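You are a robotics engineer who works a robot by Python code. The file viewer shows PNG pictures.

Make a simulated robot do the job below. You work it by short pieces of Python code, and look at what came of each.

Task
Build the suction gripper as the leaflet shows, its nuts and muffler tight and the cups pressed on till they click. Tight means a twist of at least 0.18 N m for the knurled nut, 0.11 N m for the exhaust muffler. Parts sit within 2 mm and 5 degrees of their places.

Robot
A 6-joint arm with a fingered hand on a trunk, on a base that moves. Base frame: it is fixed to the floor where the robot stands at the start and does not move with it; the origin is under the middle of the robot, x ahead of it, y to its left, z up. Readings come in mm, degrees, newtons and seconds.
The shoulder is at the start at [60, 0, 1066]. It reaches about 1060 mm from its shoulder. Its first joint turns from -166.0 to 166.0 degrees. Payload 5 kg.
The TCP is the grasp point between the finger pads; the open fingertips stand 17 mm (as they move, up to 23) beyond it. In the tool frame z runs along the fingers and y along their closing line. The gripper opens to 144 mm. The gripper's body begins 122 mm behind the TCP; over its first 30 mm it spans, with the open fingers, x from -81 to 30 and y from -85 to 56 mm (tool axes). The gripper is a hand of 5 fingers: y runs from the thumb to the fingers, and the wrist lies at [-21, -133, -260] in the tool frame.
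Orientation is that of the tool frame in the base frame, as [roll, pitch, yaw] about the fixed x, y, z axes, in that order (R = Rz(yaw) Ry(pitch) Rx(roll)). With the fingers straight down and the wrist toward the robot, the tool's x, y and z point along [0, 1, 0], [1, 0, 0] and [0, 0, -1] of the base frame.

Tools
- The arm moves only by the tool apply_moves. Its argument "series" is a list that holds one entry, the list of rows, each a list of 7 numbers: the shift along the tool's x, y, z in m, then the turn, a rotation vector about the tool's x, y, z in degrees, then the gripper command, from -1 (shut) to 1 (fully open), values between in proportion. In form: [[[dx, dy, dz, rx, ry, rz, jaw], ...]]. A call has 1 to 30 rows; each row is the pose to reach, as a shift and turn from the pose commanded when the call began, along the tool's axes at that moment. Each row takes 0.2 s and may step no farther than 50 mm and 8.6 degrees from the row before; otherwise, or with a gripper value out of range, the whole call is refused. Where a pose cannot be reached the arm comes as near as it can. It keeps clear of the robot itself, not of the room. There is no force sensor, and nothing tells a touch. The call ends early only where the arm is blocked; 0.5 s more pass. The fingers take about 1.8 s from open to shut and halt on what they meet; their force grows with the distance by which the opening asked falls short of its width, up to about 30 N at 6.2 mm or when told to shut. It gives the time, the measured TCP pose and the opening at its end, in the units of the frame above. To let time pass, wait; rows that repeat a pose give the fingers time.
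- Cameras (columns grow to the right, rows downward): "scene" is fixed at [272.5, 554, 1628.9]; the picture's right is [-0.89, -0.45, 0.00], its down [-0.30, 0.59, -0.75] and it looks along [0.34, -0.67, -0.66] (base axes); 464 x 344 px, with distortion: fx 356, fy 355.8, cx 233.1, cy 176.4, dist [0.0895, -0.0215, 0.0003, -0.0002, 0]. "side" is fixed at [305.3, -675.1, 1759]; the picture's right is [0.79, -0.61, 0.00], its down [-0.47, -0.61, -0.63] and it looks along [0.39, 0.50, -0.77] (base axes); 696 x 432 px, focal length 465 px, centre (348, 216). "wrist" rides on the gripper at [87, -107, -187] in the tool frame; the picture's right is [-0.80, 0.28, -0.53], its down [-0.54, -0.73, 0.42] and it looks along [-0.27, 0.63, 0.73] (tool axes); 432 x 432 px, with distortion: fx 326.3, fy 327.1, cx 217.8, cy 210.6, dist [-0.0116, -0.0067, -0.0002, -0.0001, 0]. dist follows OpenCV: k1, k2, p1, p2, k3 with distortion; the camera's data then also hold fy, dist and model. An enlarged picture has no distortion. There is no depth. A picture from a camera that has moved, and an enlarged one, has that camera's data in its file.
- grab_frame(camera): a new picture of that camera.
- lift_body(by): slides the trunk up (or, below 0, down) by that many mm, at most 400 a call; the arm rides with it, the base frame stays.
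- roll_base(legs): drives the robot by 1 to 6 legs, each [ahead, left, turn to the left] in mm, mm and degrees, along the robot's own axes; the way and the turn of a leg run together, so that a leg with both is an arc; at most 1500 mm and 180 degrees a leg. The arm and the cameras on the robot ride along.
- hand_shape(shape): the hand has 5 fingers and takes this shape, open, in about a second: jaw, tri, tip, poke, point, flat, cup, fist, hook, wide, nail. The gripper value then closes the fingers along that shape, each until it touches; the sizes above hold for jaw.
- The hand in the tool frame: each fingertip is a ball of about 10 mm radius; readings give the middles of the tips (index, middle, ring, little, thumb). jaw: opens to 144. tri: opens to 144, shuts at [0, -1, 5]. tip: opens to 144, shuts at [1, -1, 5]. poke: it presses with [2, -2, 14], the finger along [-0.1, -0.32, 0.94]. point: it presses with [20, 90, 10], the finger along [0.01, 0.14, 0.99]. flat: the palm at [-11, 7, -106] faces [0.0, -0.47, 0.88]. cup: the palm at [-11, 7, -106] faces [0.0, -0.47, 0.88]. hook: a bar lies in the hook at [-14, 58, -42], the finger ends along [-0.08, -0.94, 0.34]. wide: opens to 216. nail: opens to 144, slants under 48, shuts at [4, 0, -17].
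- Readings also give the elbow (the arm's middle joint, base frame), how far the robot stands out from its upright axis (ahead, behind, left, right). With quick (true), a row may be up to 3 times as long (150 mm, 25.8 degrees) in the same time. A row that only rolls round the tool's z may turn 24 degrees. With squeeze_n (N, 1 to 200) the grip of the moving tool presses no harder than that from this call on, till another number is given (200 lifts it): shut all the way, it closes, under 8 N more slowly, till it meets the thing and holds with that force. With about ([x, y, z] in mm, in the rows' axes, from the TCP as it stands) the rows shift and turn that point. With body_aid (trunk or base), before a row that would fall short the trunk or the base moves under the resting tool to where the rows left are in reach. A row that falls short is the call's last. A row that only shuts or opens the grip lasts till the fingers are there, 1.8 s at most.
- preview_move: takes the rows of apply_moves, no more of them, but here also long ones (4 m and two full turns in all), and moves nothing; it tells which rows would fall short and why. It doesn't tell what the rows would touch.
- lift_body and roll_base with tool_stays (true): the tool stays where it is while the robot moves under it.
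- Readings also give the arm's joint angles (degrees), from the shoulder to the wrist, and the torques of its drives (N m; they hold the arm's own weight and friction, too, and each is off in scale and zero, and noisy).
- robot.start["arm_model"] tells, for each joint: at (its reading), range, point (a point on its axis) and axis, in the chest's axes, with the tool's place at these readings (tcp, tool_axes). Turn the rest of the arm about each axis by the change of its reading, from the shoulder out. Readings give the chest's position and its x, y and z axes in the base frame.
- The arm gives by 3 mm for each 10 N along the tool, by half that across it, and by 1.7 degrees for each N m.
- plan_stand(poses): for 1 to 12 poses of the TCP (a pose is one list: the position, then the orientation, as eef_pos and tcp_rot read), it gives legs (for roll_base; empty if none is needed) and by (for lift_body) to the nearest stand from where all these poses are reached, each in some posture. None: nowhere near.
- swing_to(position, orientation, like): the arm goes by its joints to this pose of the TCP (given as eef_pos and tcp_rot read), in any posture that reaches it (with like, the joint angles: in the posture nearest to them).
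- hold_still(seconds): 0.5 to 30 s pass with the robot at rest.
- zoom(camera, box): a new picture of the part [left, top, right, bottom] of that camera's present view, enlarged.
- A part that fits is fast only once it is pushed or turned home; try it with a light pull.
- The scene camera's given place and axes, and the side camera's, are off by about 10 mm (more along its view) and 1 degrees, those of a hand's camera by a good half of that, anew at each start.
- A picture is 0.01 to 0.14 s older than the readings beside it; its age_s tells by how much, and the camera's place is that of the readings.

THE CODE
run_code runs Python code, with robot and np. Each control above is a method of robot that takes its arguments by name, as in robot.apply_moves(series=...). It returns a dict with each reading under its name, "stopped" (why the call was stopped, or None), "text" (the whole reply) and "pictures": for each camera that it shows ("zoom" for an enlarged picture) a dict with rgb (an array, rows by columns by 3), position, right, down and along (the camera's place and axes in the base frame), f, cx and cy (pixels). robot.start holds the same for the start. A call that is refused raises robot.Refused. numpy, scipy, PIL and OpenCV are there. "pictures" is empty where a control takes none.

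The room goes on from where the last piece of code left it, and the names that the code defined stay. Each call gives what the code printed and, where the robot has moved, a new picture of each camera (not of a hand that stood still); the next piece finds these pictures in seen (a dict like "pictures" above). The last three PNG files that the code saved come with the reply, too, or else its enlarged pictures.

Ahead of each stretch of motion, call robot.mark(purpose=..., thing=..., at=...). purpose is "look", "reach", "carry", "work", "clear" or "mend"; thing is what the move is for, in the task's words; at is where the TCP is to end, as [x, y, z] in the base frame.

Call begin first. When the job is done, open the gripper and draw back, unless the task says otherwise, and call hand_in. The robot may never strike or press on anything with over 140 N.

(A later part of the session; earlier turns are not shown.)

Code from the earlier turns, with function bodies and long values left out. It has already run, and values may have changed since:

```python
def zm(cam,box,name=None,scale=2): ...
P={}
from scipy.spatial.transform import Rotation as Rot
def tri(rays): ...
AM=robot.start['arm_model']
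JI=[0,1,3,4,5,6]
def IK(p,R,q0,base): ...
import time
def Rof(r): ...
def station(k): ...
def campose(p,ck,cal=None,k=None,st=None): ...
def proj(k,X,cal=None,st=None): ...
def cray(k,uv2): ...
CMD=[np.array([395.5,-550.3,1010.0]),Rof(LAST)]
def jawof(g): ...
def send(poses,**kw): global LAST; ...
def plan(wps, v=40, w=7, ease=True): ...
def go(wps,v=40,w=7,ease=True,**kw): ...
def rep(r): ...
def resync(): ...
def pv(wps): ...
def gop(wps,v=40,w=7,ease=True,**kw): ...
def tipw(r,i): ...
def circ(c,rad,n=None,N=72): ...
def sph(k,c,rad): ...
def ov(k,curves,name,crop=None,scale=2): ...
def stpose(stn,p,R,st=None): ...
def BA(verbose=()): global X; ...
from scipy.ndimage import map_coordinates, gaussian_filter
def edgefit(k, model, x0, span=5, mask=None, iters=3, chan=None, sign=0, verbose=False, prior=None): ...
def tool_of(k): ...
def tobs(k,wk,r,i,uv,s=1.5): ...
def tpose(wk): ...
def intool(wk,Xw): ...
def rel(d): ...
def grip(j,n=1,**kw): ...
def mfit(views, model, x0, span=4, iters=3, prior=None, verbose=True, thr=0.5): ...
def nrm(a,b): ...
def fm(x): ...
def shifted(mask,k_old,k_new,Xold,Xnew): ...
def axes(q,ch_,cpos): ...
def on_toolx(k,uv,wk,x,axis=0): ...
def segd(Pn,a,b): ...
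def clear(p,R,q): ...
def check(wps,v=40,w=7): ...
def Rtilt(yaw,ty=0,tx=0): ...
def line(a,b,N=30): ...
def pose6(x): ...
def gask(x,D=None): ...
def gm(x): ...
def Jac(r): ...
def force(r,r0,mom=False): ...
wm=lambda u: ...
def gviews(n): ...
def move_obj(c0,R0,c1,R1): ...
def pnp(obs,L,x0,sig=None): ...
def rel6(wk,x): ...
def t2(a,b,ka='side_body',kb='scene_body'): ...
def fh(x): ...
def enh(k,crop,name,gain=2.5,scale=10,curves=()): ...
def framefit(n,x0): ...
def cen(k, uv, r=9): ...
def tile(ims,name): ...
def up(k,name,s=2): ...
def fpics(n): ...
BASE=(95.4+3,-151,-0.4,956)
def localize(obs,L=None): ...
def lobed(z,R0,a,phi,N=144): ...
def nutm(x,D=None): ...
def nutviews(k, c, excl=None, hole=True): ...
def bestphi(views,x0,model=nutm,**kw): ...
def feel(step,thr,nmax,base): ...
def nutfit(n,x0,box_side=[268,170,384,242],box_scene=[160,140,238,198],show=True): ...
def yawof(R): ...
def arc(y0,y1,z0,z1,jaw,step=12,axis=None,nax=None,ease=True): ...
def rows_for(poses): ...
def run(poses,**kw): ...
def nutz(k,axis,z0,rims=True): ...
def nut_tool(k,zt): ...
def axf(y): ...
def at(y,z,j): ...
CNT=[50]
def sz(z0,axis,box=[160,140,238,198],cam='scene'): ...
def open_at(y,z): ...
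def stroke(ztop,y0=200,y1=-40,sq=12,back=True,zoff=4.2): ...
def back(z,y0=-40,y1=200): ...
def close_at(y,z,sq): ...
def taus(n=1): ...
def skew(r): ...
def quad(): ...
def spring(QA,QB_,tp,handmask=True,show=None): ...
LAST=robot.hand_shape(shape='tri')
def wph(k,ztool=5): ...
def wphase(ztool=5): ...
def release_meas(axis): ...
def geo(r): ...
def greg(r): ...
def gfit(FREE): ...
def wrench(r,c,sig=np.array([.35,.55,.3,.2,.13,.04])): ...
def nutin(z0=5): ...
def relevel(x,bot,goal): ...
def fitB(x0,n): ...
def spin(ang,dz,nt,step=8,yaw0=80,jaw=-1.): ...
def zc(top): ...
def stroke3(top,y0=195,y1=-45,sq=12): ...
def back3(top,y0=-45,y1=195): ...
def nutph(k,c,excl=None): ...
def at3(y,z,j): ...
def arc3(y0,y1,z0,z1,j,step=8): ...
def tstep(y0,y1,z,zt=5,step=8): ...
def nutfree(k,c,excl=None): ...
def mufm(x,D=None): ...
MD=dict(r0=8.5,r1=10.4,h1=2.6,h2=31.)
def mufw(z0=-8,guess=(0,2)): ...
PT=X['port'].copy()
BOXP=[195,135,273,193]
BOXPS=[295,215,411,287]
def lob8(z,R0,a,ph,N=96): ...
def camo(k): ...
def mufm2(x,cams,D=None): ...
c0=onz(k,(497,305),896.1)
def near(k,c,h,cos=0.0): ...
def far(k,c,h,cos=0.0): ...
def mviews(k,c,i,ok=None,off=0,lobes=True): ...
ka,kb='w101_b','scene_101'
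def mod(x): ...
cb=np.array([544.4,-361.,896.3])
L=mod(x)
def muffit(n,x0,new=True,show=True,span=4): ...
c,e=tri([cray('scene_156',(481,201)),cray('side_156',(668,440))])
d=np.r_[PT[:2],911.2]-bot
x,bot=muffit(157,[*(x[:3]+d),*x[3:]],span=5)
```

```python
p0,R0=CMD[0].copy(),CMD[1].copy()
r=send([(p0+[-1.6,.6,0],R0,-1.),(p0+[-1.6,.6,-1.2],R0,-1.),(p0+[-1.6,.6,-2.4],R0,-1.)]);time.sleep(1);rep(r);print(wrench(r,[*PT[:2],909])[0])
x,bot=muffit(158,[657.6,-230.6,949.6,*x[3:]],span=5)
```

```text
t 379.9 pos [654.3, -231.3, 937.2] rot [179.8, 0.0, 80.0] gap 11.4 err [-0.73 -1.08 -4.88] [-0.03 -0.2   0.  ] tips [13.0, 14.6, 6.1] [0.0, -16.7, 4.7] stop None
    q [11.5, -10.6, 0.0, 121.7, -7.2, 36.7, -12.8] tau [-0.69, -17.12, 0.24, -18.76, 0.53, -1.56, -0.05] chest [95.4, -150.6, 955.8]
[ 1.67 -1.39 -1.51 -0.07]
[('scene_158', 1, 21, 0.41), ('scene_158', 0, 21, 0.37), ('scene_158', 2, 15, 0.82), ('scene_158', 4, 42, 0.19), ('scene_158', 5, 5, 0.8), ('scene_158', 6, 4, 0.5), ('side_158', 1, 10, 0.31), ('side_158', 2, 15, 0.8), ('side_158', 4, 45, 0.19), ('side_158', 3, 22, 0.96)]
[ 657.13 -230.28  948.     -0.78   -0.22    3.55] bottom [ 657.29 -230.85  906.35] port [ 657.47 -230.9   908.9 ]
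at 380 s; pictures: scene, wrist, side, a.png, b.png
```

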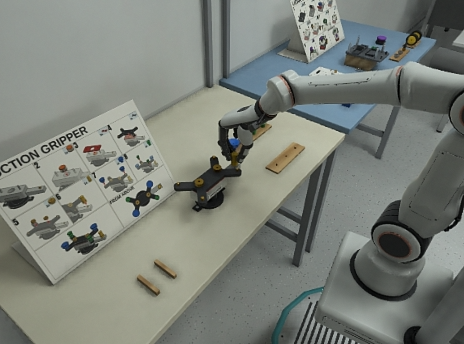

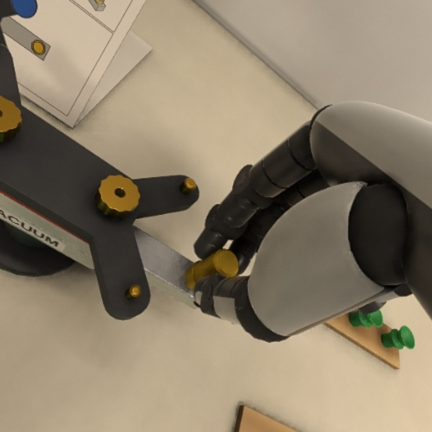

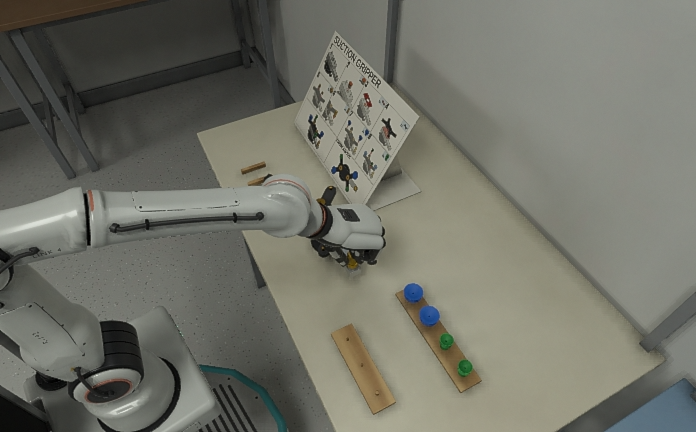

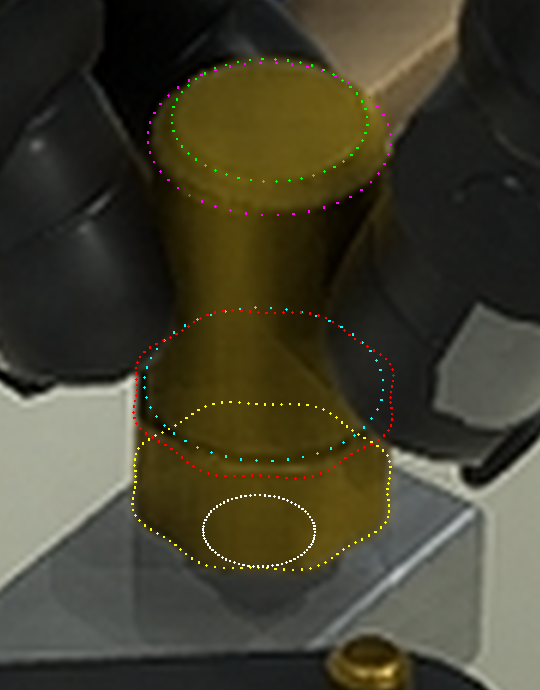

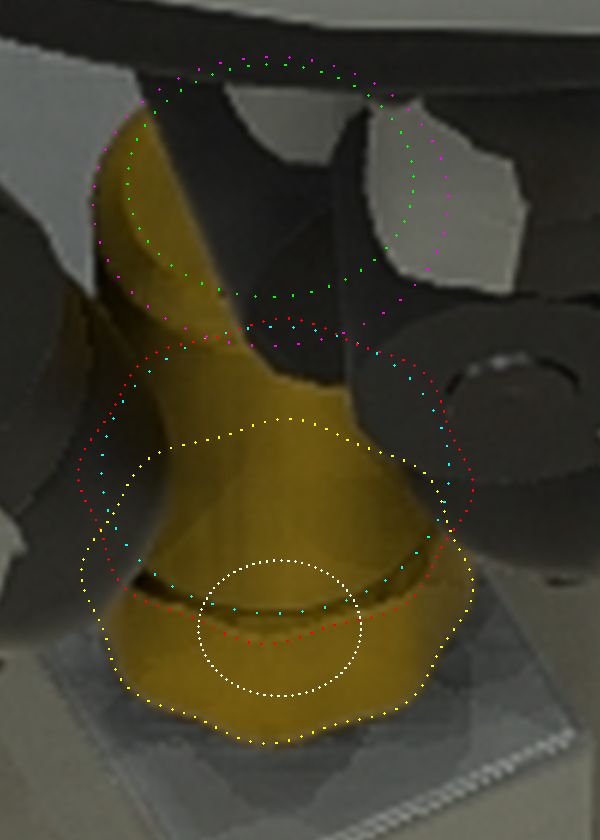

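```python
for i in range(4):
    r=send([(CMD[0]+[0,0,-1.5],CMD[1],-1.)]);w=wrench(r,[*PT[:2],909])[0];print(CMD[0],r['eef_pos'],w)
    if w[2]>1.8: break
time.sleep(.5);x,bot=muffit(159,[657.3,-230.5,946.5,*x[3:]],span=5)
```

```text
[ 655.03 -230.22  940.58] [654.5, -231.3, 937.4] [ 1.1  -3.24  0.33  0.05]
[ 655.03 -230.22  939.08] [654.7, -231.4, 937.1] [-0.6  -3.55  4.46 -0.04]
[('scene_159', 1, 23, 0.4), ('scene_159', 0, 22, 0.19), ('scene_159', 2, 15, 0.81), ('scene_159', 4, 43, 0.2), ('scene_159', 5, 4, 0.9), ('scene_159', 6, 3, 0.8), ('side_159', 1, 11, 0.42), ('side_159', 2, 17, 0.81), ('side_159', 4, 43, 0.2), ('side_159', 3, 19, 1.19)]
[ 657.48 -230.94  947.63    0.02    0.12    3.68] bottom [ 657.4  -230.92  905.98] port [ 657.47 -230.9   908.9 ]
at 381 s; pictures: scene, wrist, side, a.png, b.png
```

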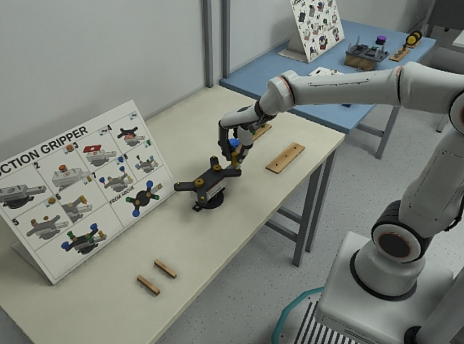

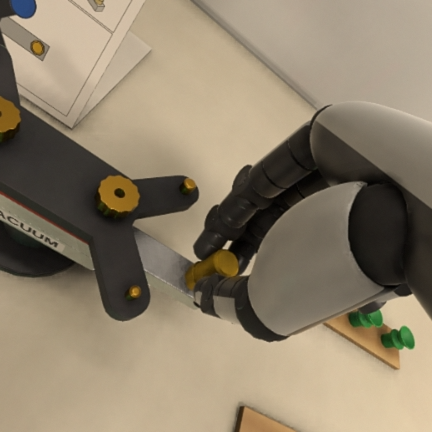

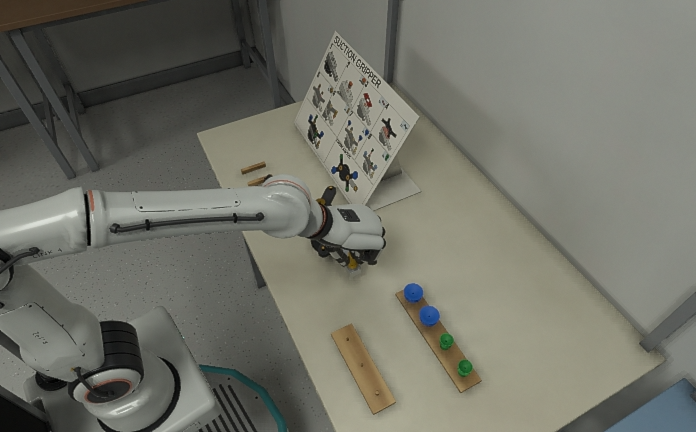

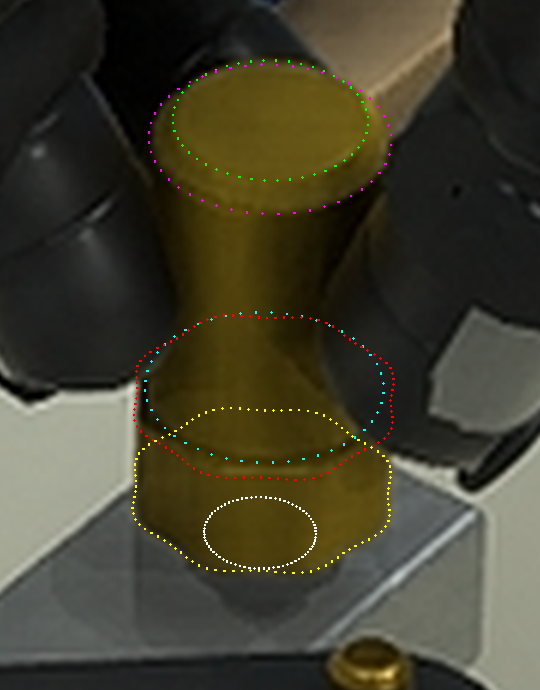

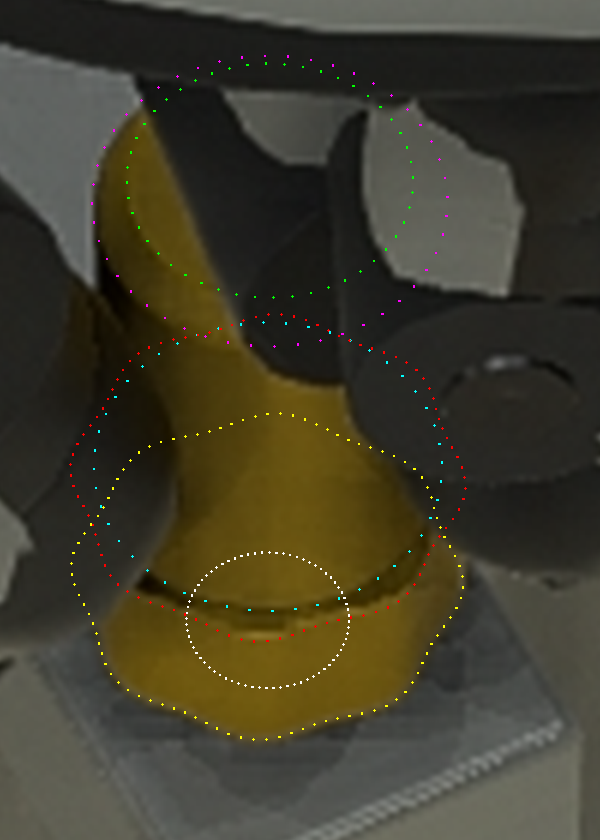

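```python
NA=PT.copy();AX0=np.array([657.6,-231.0,0]);CORR=np.array([[-150,0,0],[-45,.3,.5],[80,0,-.5],[195,1.,0]]);NAX=np.array([.3,2.6,0]);TX=0.
q=np.array(LAST['joint angles'])[JI]
for y in list(range(80,-151,-15)):
    p,R,_=at(y,938,0);q,e,s=IK(p,R,q,BASE);print(y,q.round(0),round(e,1),{a:round(b) for a,b in clear(p,R,q).items()})
q=np.array(LAST['joint angles'])[JI]
for y in list(range(80,201,15)):
    p,R,_=at(y,938,0);q,e,s=IK(p,R,q,BASE);print(y,q.round(0),round(e,1),{a:round(b) for a,b in clear(p,R,q).items()})
print(robot.preview_move(series=[rows_for(arc(80,-130,939,938,-1.,14,axis=axf))])['text'])
print(robot.preview_move(series=[rows_for(arc(80,190,939,938,-1.,14,axis=axf))])['text']);print(AM['range'])
```

```text
80 [ 12. -10. 122.  -7.  37. -13.] 0.0 {'wrist': 363, 'fore': 370, 'palm': 206, 'cam': 301, 'fing': 160, 'wall': 400}
65 [  6. -10. 122. -30.  40.  21.] 0.0 {'wrist': 346, 'fore': 356, 'palm': 208, 'cam': 274, 'fing': 172, 'wall': 400}
50 [  1.  -8. 120. -47.  50.  45.] 0.0 {'wrist': 326, 'fore': 338, 'palm': 209, 'cam': 244, 'fing': 183, 'wall': 406}
35 [ -3.  -5. 116. -56.  63.  60.] 0.0 {'wrist': 303, 'fore': 316, 'palm': 209, 'cam': 213, 'fing': 195, 'wall': 416}
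20 [ -6.   0. 111. -62.  76.  71.] 0.0 {'wrist': 277, 'fore': 290, 'palm': 208, 'cam': 181, 'fing': 206, 'wall': 431}
5 [ -7.   5. 105. -65.  89.  78.] 0.0 {'wrist': 249, 'fore': 261, 'palm': 205, 'cam': 152, 'fing': 215, 'wall': 448}
-10 [ -7.  11.  98. -67. 102.  83.] 0.0 {'wrist': 218, 'fore': 230, 'palm': 198, 'cam': 130, 'fing': 222, 'wall': 468}
-25 [ -6.  17.  91. -69. 114.  87.] 0.0 {'wrist': 187, 'fore': 199, 'palm': 184, 'cam': 121, 'fing': 226, 'wall': 489}
-40 [ -4.  22.  84. -71. 126.  91.] 0.0 {'wrist': 158, 'fore': 170, 'palm': 160, 'cam': 128, 'fing': 228, 'wall': 508}
-55 [ -2.  26.  77. -72. 138.  94.] 0.0 {'wrist': 135, 'fore': 147, 'palm': 137, 'cam': 150, 'fing': 228, 'wall': 526}
-70 [  1.  30.  71. -74. 149.  97.] 0.0 {'wrist': 124, 'fore': 133, 'palm': 123, 'cam': 170, 'fing': 225, 'wall': 540}
-85 [  4.  33.  67. -75. 158. 101.] 0.0 {'wrist': 126, 'fore': 134, 'palm': 124, 'cam': 178, 'fing': 220, 'wall': 550}
-100 [  7.  35.  65. -71. 162. 110.] 0.0 {'wrist': 141, 'fore': 150, 'palm': 140, 'cam': 193, 'fing': 213, 'wall': 534}
-115 [ 10.  35.  65. -59. 158. 127.] 0.0 {'wrist': 169, 'fore': 176, 'palm': 165, 'cam': 213, 'fing': 204, 'wall': 514}
-130 [ 13.  33.  67. -44. 149. 148.] 0.0 {'wrist': 206, 'fore': 208, 'palm': 170, 'cam': 236, 'fing': 193, 'wall': 491}
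-145 [ 16.  30.  71. -29. 138. 168.] 0.0 {'wrist': 246, 'fore': 242, 'palm': 170, 'cam': 259, 'fing': 182, 'wall': 468}
80 [ 12. -10. 122.  -7.  37. -13.] 0.0 {'wrist': 363, 'fore': 370, 'palm': 206, 'cam': 301, 'fing': 160, 'wall': 400}
95 [ 17.  -8. 120.  12.  42. -47.] 0.0 {'wrist': 372, 'fore': 378, 'palm': 202, 'cam': 325, 'fing': 151, 'wall': 394}
110 [ 21.  -4. 116.  21.  52. -74.] 0.0 {'wrist': 374, 'fore': 381, 'palm': 197, 'cam': 340, 'fing': 143, 'wall': 384}
125 [ 23.   0. 111.  22.  64. -95.] 0.0 {'wrist': 371, 'fore': 378, 'palm': 192, 'cam': 341, 'fing': 140, 'wall': 380}
140 [  24.    6.  104.   18.   76. -112.] 0.0 {'wrist': 363, 'fore': 368, 'palm': 187, 'cam': 337, 'fing': 140, 'wall': 382}
155 [  24.   12.   97.   13.   89. -127.] 0.0 {'wrist': 350, 'fore': 353, 'palm': 182, 'cam': 329, 'fing': 143, 'wall': 391}
170 [  23.   17.   90.    5.  101. -142.] 0.0 {'wrist': 333, 'fore': 332, 'palm': 177, 'cam': 317, 'fing': 150, 'wall': 406}
185 [  21.   22.   83.   -5.  114. -158.] 0.0 {'wrist': 311, 'fore': 306, 'palm': 173, 'cam': 301, 'fing': 159, 'wall': 423}
200 [  19.   27.   76.  -16.  126. -172.] 11.9 {'wrist': 284, 'fore': 275, 'palm': 170, 'cam': 281, 'fing': 170, 'wall': 444}
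every row is in reach
fingertips at the last pose, as now bent (base frame): [[640.0, -233.0, 932.0], [655.0, -213.0, 932.0], [687.0, -208.0, 1030.0], [699.0, -197.0, 1038.0], [671.0, -243.0, 933.0]]
every row is in reach
fingertips at the last pose, as now bent (base frame): [[643.0, -222.0, 932.0], [668.0, -217.0, 932.0], [695.0, -233.0, 1030.0], [712.0, -232.0, 1038.0], [661.0, -249.0, 933.0]]
[[-164.0, 164.0], [-84.0, 118.0], [0.0, 0.0], [2.0, 147.0], [-164.0, 164.0], [-164.0, 164.0], [-172.0, 172.0]]
at 381 s; pictures: scene, wrist, side
```

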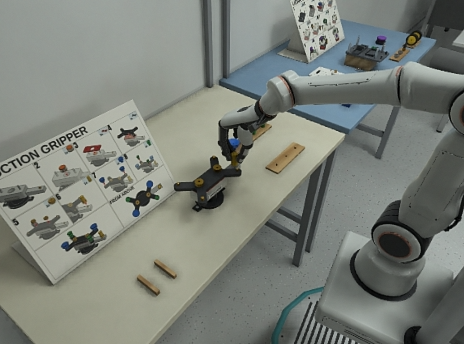

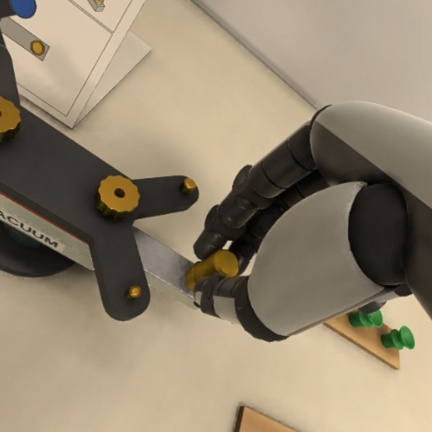

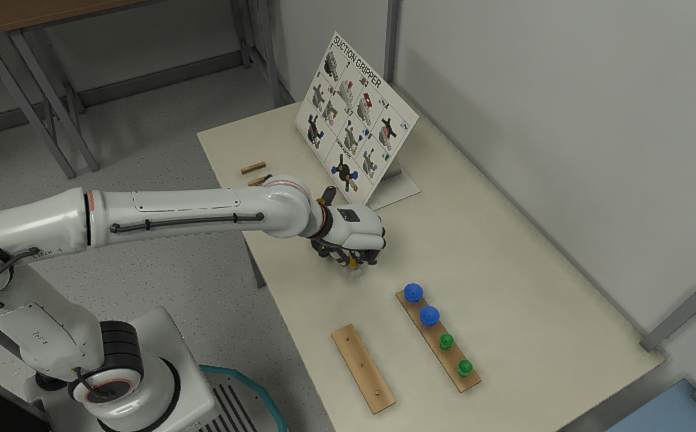

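```python
robot.mark(purpose="work",thing="exhaust muffler",at=[657,-231,938])
r=run(arc(80,-70,939.2,938.9,-1.,13,axis=axf));time.sleep(.8);print(wrench(r,[*PT[:2],932])[0],r['fingertips'])
k,c,t=mufw(-10,(0,2.6));print(c,t);ov(k,mufm([*c,0,0]),'a.png');P['scene_160']=zm('scene',BOXP,'b.png');P['side_160']=zm('side',BOXPS,'c.png')
```

```text
t 383.8 pos [659.2, -228.7, 938.5] rot [179.7, -0.2, -69.8] gap 8.9 err [-0.97  0.75 -0.4 ] [-0.29  0.21  0.2 ] tips [12.5, 13.9, 5.9] [0.1, -16.2, 4.5] stop None
    q [0.5, 30.1, 0.0, 71.4, -74.8, 148.9, 96.6] tau [1.26, -29.99, 0.28, -13.26, -1.6, -0.06, 0.06] chest [97.0, -152.2, 956.8]
[ 2.01  2.4   1.13 -0.  ] [[12.5, 13.9, 5.9], [-12.7, 14.9, 4.8], [-35.2, -6.3, -93.1], [-52.7, -7.9, -100.1], [0.1, -16.2, 4.5]]
[ 658.1  -231.21  947.32] [  0.64   2.36 -10.  ]
at 384 s; pictures: scene, wrist, side, a.png, b.png, c.png
```

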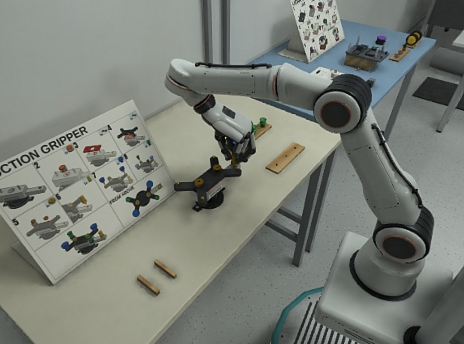

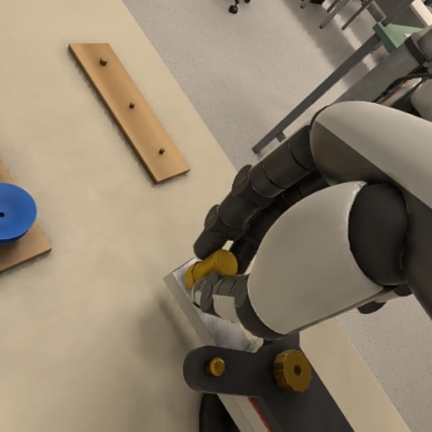

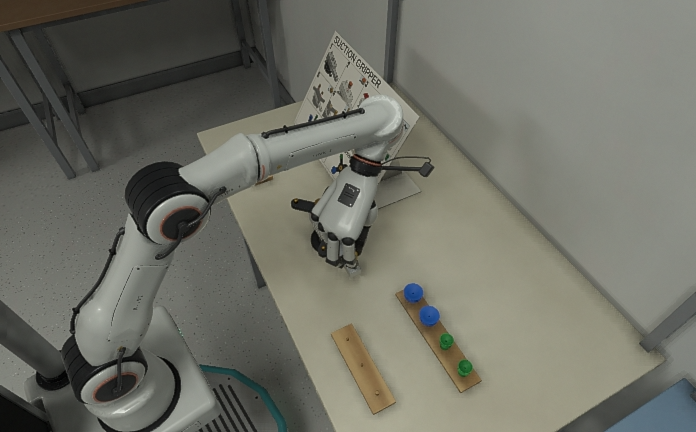

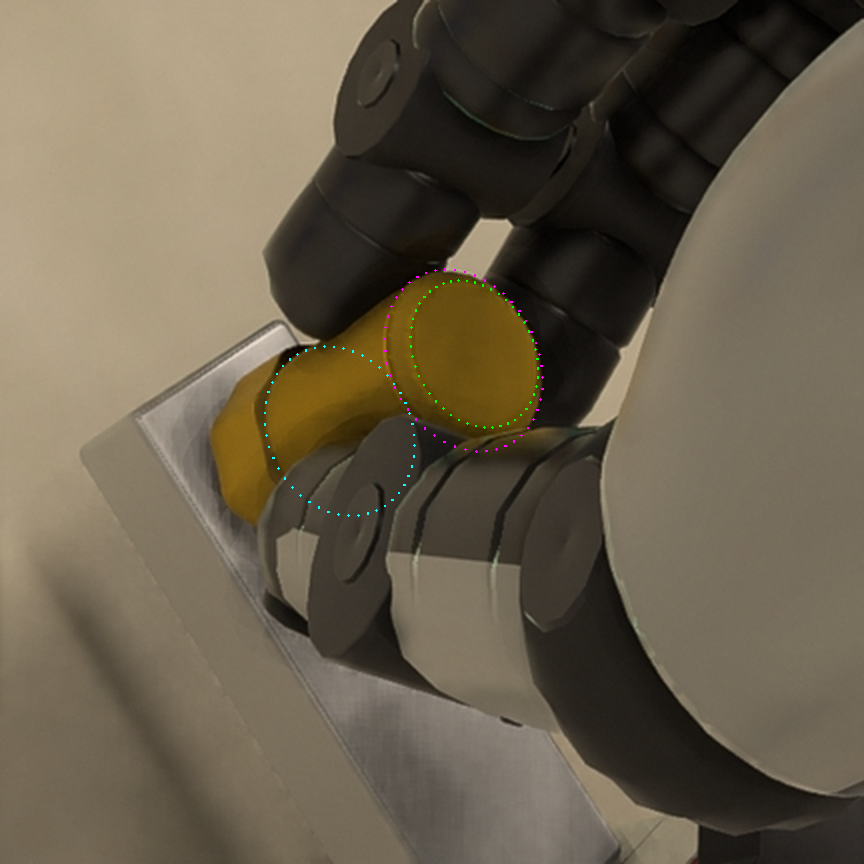

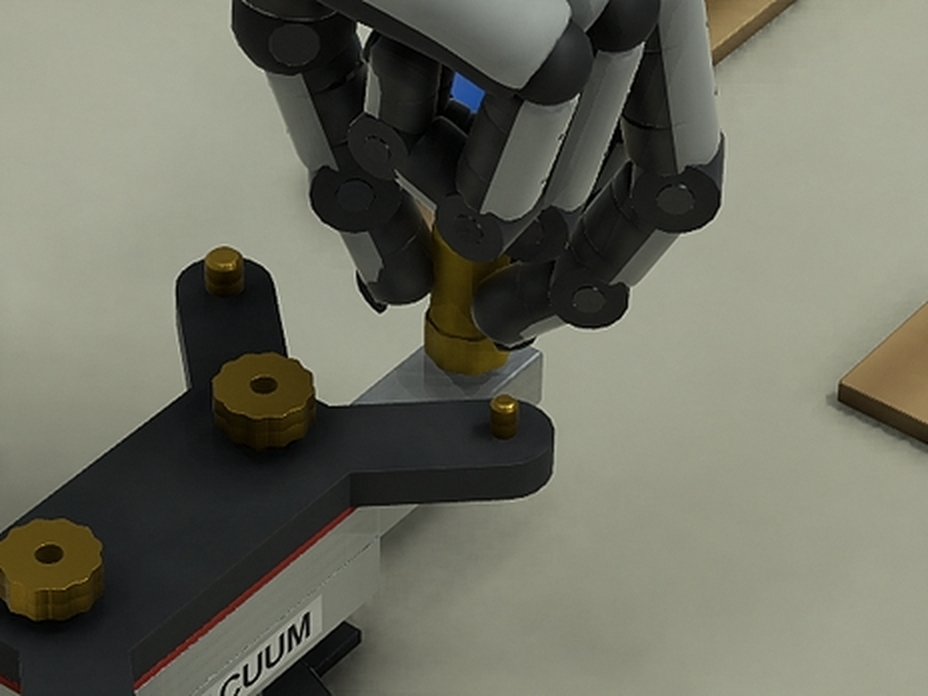

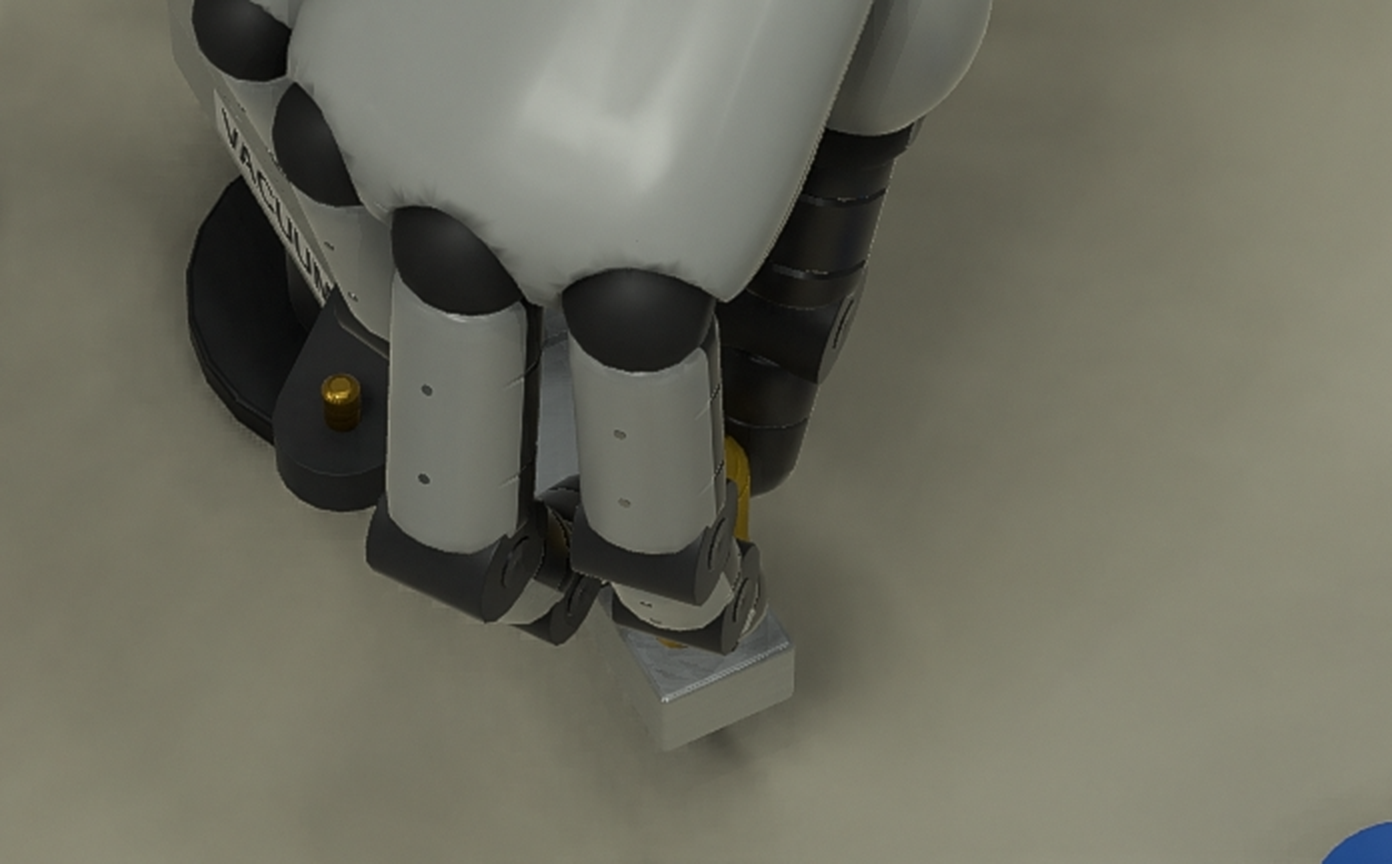

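```python
def mz(k,top0,ok=None):
    ok=ok or (lambda u:np.ones(len(u),bool));c=np.r_[PT[:2],top0];nr=near(k,c,41,.05);best=None
    img=gaussian_filter(P[k]['rgb'].astype(float),(.7,.7,0));yel=(img[...,0]-img[...,2])/(img.sum(2)+20)
    for ph in np.arange(0,45,2.5):
        for dz in np.arange(-2,2.01,.1):
            l=lob8(top0+dz-MD['H'],MD['R0'],MD['a'],ph)+[*PT[:2],0];u=proj(k,l);m=nr(u*2)&ok(u*2);u=u[m];n=u-proj(k,[*PT[:2],top0+dz-MD['H']]);n/=np.linalg.norm(n,axis=1)[:,None]
            sc=(map_coordinates(yel,(u-.5-n*.6).T[::-1],order=1)-map_coordinates(yel,(u-.5+n*.6).T[::-1],order=1)).mean()
            if best is None or sc>best[0]:best=(sc,dz,ph)
    x=mfit([(k,4,lambda u:nr(u)&ok(u))],lambda x:mufm2([*PT[:2],x[0],0,0,x[1]],[]),[top0+best[1],best[2]],span=2,thr=.2,iters=3,verbose=False)
    return round(x[0],2),round(x[1]%45,1)
print(mz('scene_159',947.6),mz('scene_160',947.2,lambda u:u[:,0]<492))
```

```text
(np.float64(947.69), np.float64(3.3)) (np.float64(947.14), np.float64(35.8))
at 384 s; pictures: none, as the robot has not moved
```

```python
OPEN=jawof(34);CORR=np.array([[-70,.6,.8],[80,0,-.5],[195,1.,0]]);PITCH=1.3
def zm_(top): return top-8.0
def backm(top,y0=-70,y1=185):
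    z=zm_(top);r=send([at(y0,z,OPEN)]);r=run(arc(y0,y1,z,z,OPEN,22,axis=axf));return r
def strokem(top,y0=185,y1=-70,sq=9):
    dz=(y0-y1)/360*PITCH;z0,z1=zm_(top),zm_(top-dz)
    r=send([at(y0,z0,-1.)],squeeze_n=sq);time.sleep(.3);w0=wrench(r,[*PT[:2],top-14])[0]
    r=run(arc(y0,y1,z0,z1,-1.,14,axis=axf));time.sleep(.5);CNT[0]+=1;ks='scene_m%d'%CNT[0];P[ks]=zm('scene',BOXP)
    zt,ph=mz(ks,top-dz,lambda u:u[:,0]<492)
    print('== start',w0,'end',wrench(r,[*PT[:2],top-14])[0],'top',zt,'phase',ph,np.array(r['fingertips'])[[0,1,4]].tolist());return zt,ph,ks
top=947.14
r=backm(top);time.sleep(.6);k,c,t=mufw(-10,(0,2.6));print(c,t);ov(k,mufm([*c,0,0]),'a.png')
top,ph,ks=strokem(top);up(ks,'b.png')
```

```text
t 389.6 pos [659.7, -234.1, 938.6] rot [-180.0, -0.2, -175.1] gap 35.2 err [ 0.66 -0.49 -0.54] [-0.02  0.2  -0.1 ] tips [12.3, 27.5, 5.4] [-0.2, -28.9, 4.2] stop None
    q [21.2, 22.4, 0.0, 82.7, -5.0, 113.9, -157.6] tau [-0.88, -28.4, 0.28, -15.29, 2.03, 1.99, 0.03] chest [96.7, -152.7, 956.7]
[ 657.88 -231.17  947.74] [  1.     4.19 -10.  ]
t 396.6 pos [660.3, -229.7, 938.0] rot [179.8, -0.6, -70.3] gap 13.1 err [-0.24 -0.67 -0.22] [-0.63 -0.02 -0.3 ] tips [11.4, 17.0, 6.1] [0.1, -17.1, 3.8] stop None
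    q [0.5, 30.1, 0.0, 71.5, -74.3, 148.4, 97.6] tau [0.5, -31.09, 0.02, -15.18, -1.64, -0.11, 0.07] chest [96.9, -152.3, 956.8]
== start [ 1.27  2.47 -2.79  0.01] end [-1.17  1.35 -1.62  0.04] top 945.98 phase 9.5 [[11.4, 17.0, 6.1], [-11.7, 14.2, 5.3], [0.1, -17.1, 3.8]]
at 397 s; pictures: scene, wrist, side, a.png, b.png
```

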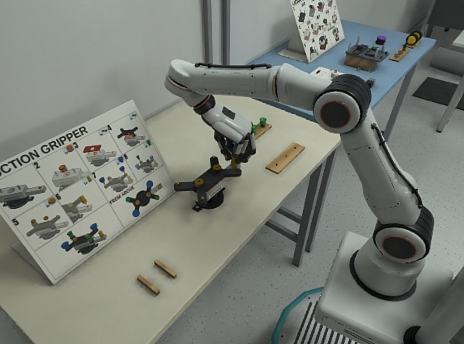

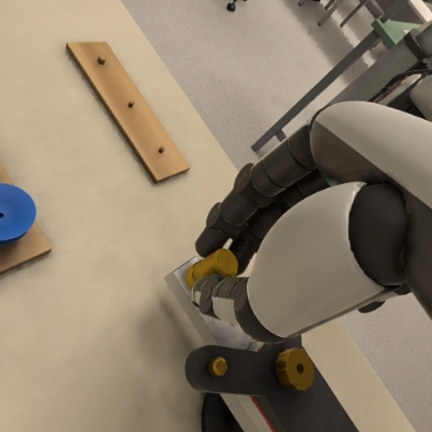

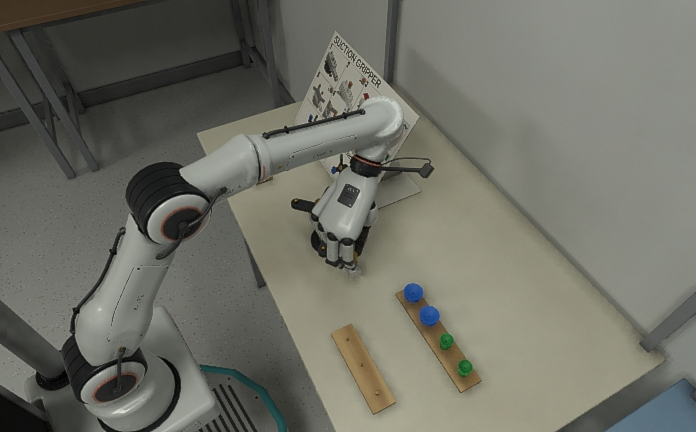

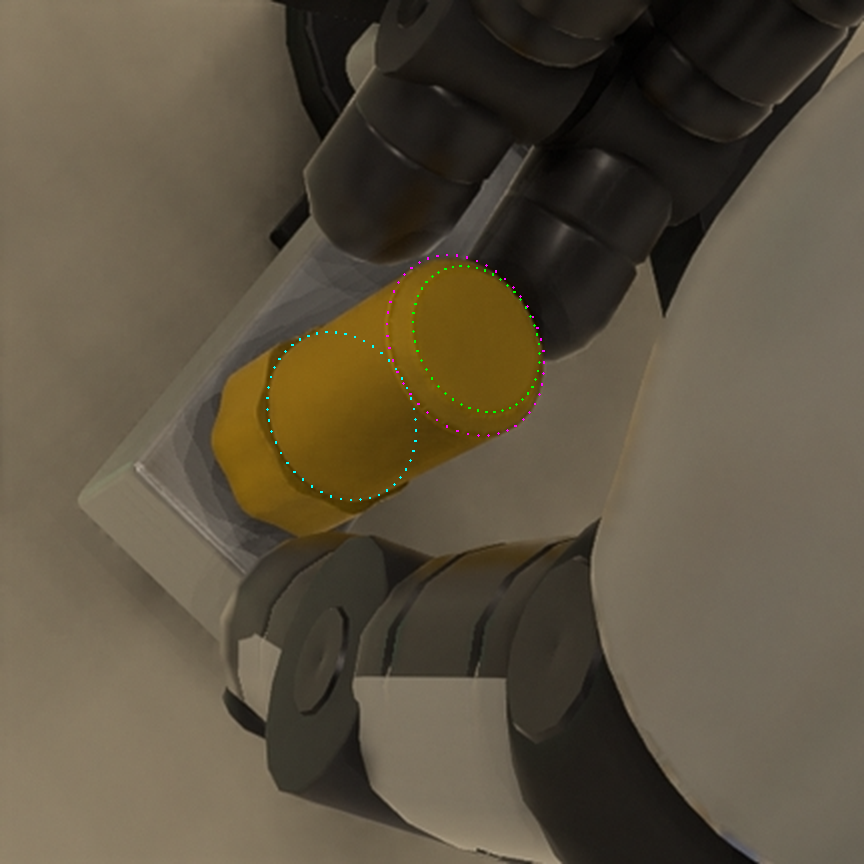

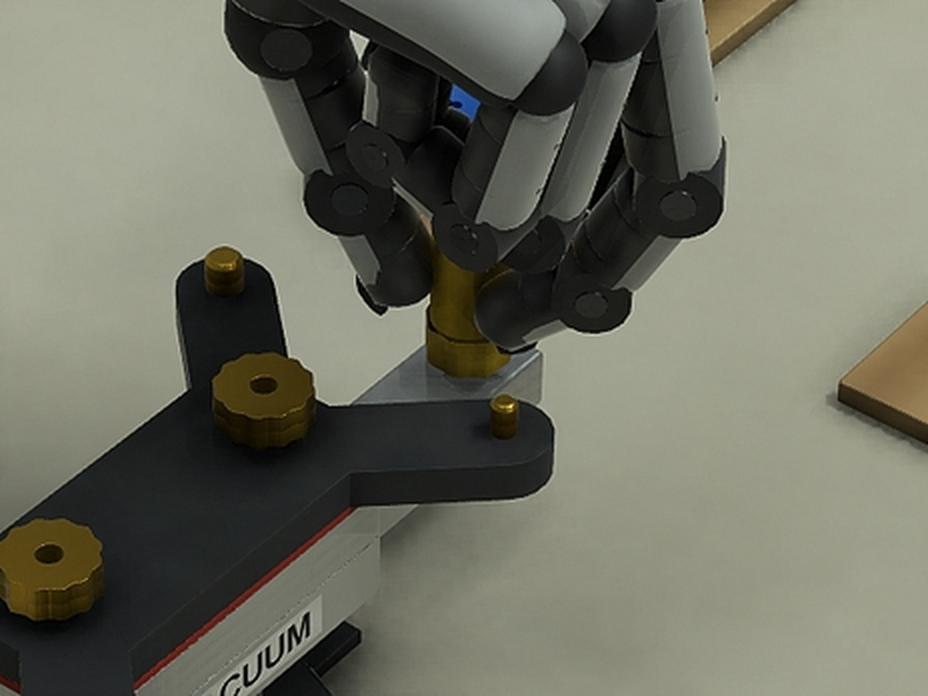

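```python
PITCH=1.5;CORR=np.array([[-70,.4,1.],[80,0,-.5],[195,1.2,.9]])
for i in range(2):
    backm(top);t0=top;top,ph,ks=strokem(top)
    if abs(t0-top-1.06)>.3: print('unexpected');break
up(ks,'b.png')
```

```text
t 402.3 pos [658.2, -231.8, 936.8] rot [179.9, 0.0, -175.0] gap 34.6 err [-1.02  0.99 -1.18] [0.1  0.01 0.  ] tips [14.3, 27.3, 6.0] [0.1, -28.5, 4.4] stop None
    q [21.1, 21.9, 0.0, 83.5, -4.5, 113.2, -157.5] tau [-1.09, -28.02, 0.35, -15.11, 2.22, 2.08, 0.01] chest [96.6, -152.0, 956.6]
t 408.5 pos [659.1, -230.4, 937.1] rot [179.8, -0.4, -70.2] gap 10.2 err [-1.24 -1.57  0.18] [-0.44  0.05 -0.2 ] tips [13.2, 13.7, 5.5] [0.1, -17.1, 3.7] stop None
    q [0.6, 30.2, 0.0, 71.5, -74.4, 148.5, 97.3] tau [-1.3, -28.08, 0.44, -13.33, -0.1, 0.56, -0.22] chest [96.6, -151.7, 956.7]
== start [-0.32  0.76 -0.24 -0.07] end [-1.18 -2.36  4.58  0.04] top 945.02 phase 32.7 [[13.2, 13.7, 5.5], [-11.8, 15.1, 6.1], [0.1, -17.1, 3.7]]
t 414.1 pos [659.0, -232.5, 935.1] rot [-179.7, 0.3, -174.6] gap 34.1 err [-0.22  0.29 -1.92] [-0.27 -0.33  0.4 ] tips [12.1, 27.2, 6.0] [-0.6, -28.3, 3.4] stop None
    q [21.1, 22.0, 0.0, 83.5, -4.7, 113.0, -157.9] tau [-0.04, -28.04, 0.28, -15.25, 2.15, 1.95, -0.01] chest [96.7, -151.8, 956.6]
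t 420.5 pos [661.0, -229.5, 935.5] rot [179.7, -0.3, -70.3] gap 12.3 err [ 0.66 -0.67 -0.46] [-0.38  0.18 -0.3 ] tips [13.0, 15.1, 6.0] [0.0, -16.5, 4.1] stop None
    q [0.6, 30.4, 0.0, 71.5, -74.2, 148.5, 97.5] tau [-1.57, -30.08, 0.32, -13.41, -0.48, 0.36, -0.14] chest [96.8, -151.8, 956.7]
== start [-0.02  2.31 -0.46 -0.04] end [-0.55 -1.69  2.17  0.  ] top 943.9 phase 11.3 [[13.0, 15.1, 6.0], [-13.8, 15.0, 4.7], [0.0, -16.5, 4.1]]
at 420 s; pictures: scene, wrist, side, b.png
```

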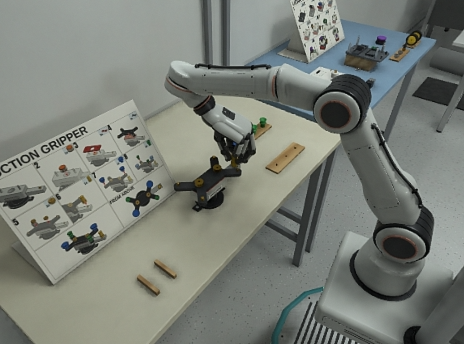

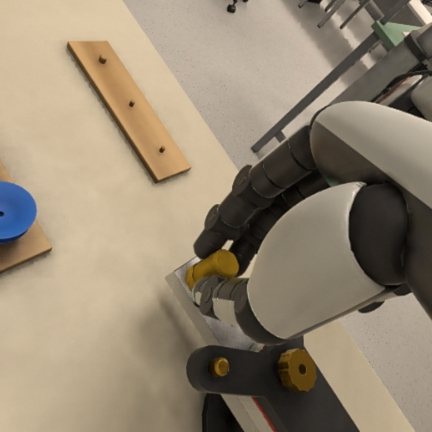

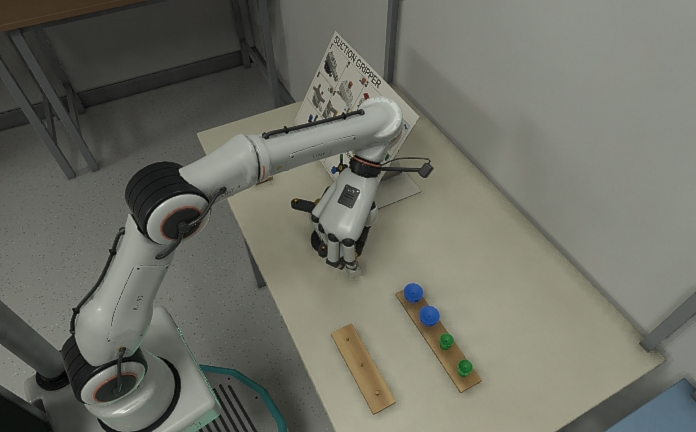

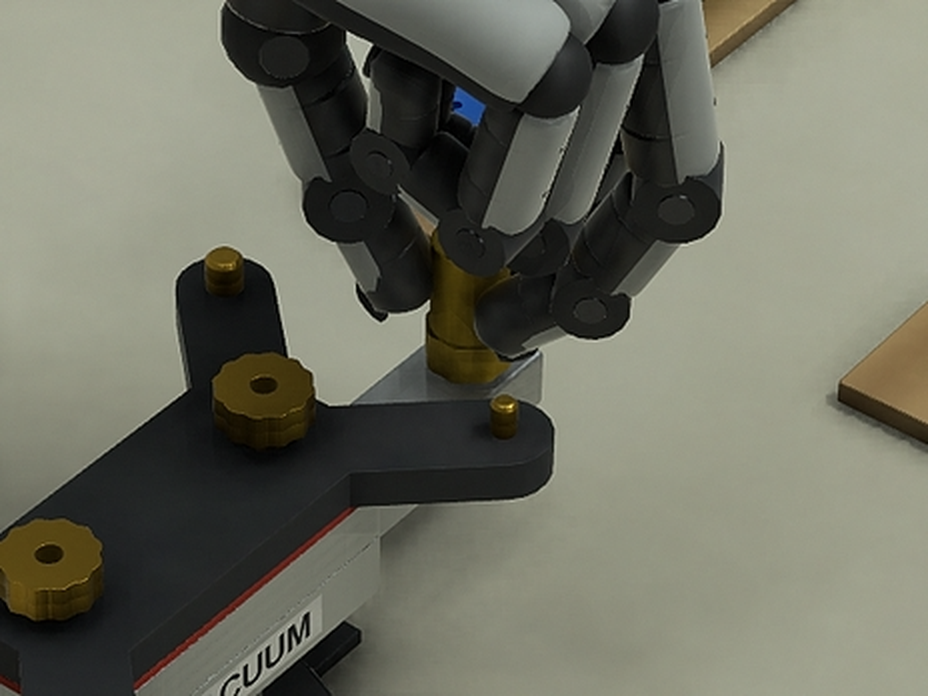

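```python
backm(top);top,ph,ks=strokem(top);up(ks,'b.png')
r=backm(top);time.sleep(.6);k,c,t=mufw(-10,(0,2.6));print(c,t);up(k,'a.png');P['side_170']=zm('side',BOXPS,'c.png')
```

```text
t 425.9 pos [659.3, -232.5, 933.6] rot [-179.9, 0.5, -174.9] gap 36.1 err [ 0.08  0.29 -2.3 ] [-0.06 -0.51  0.1 ] tips [13.7, 26.8, 4.9] [0.4, -28.3, 4.1] stop None
    q [21.2, 21.8, 0.0, 83.8, -4.2, 112.4, -157.6] tau [-0.74, -27.89, 0.28, -15.25, 2.08, 1.96, -0.02] chest [96.6, -151.9, 956.6]
t 432.8 pos [660.6, -228.9, 935.9] rot [179.8, -0.2, -69.8] gap 12.2 err [ 0.26 -0.07  1.06] [-0.26  0.12  0.2 ] tips [12.1, 16.5, 4.4] [0.4, -16.3, 3.1] stop None
    q [0.5, 30.2, 0.0, 71.6, -74.0, 148.0, 97.4] tau [-0.12, -29.26, -0.02, -13.18, -0.6, 0.76, -0.04] chest [96.8, -151.6, 956.7]
== start [ 0.29  0.12 -0.7   0.02] end [ 1.82 -0.89  2.07  0.13] top 943.15 phase 13.6 [[12.1, 16.5, 4.4], [-12.9, 15.4, 5.0], [0.4, -16.3, 3.1]]
t 438.2 pos [660.0, -232.6, 935.3] rot [-179.7, 0.2, -174.7] gap 34.8 err [0.78 0.19 0.15] [-0.28 -0.23  0.3 ] tips [12.6, 27.4, 6.2] [-0.7, -28.2, 3.5] stop None
    q [21.1, 22.0, 0.0, 83.7, -4.5, 112.6, -157.7] tau [-0.53, -28.19, 0.12, -15.15, 2.1, 1.92, -0.05] chest [96.7, -151.9, 956.6]
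[ 659.09 -231.97  944.59] [  0.6    2.65 -10.  ]
at 438 s; pictures: scene, wrist, side, b.png, a.png, c.png
```

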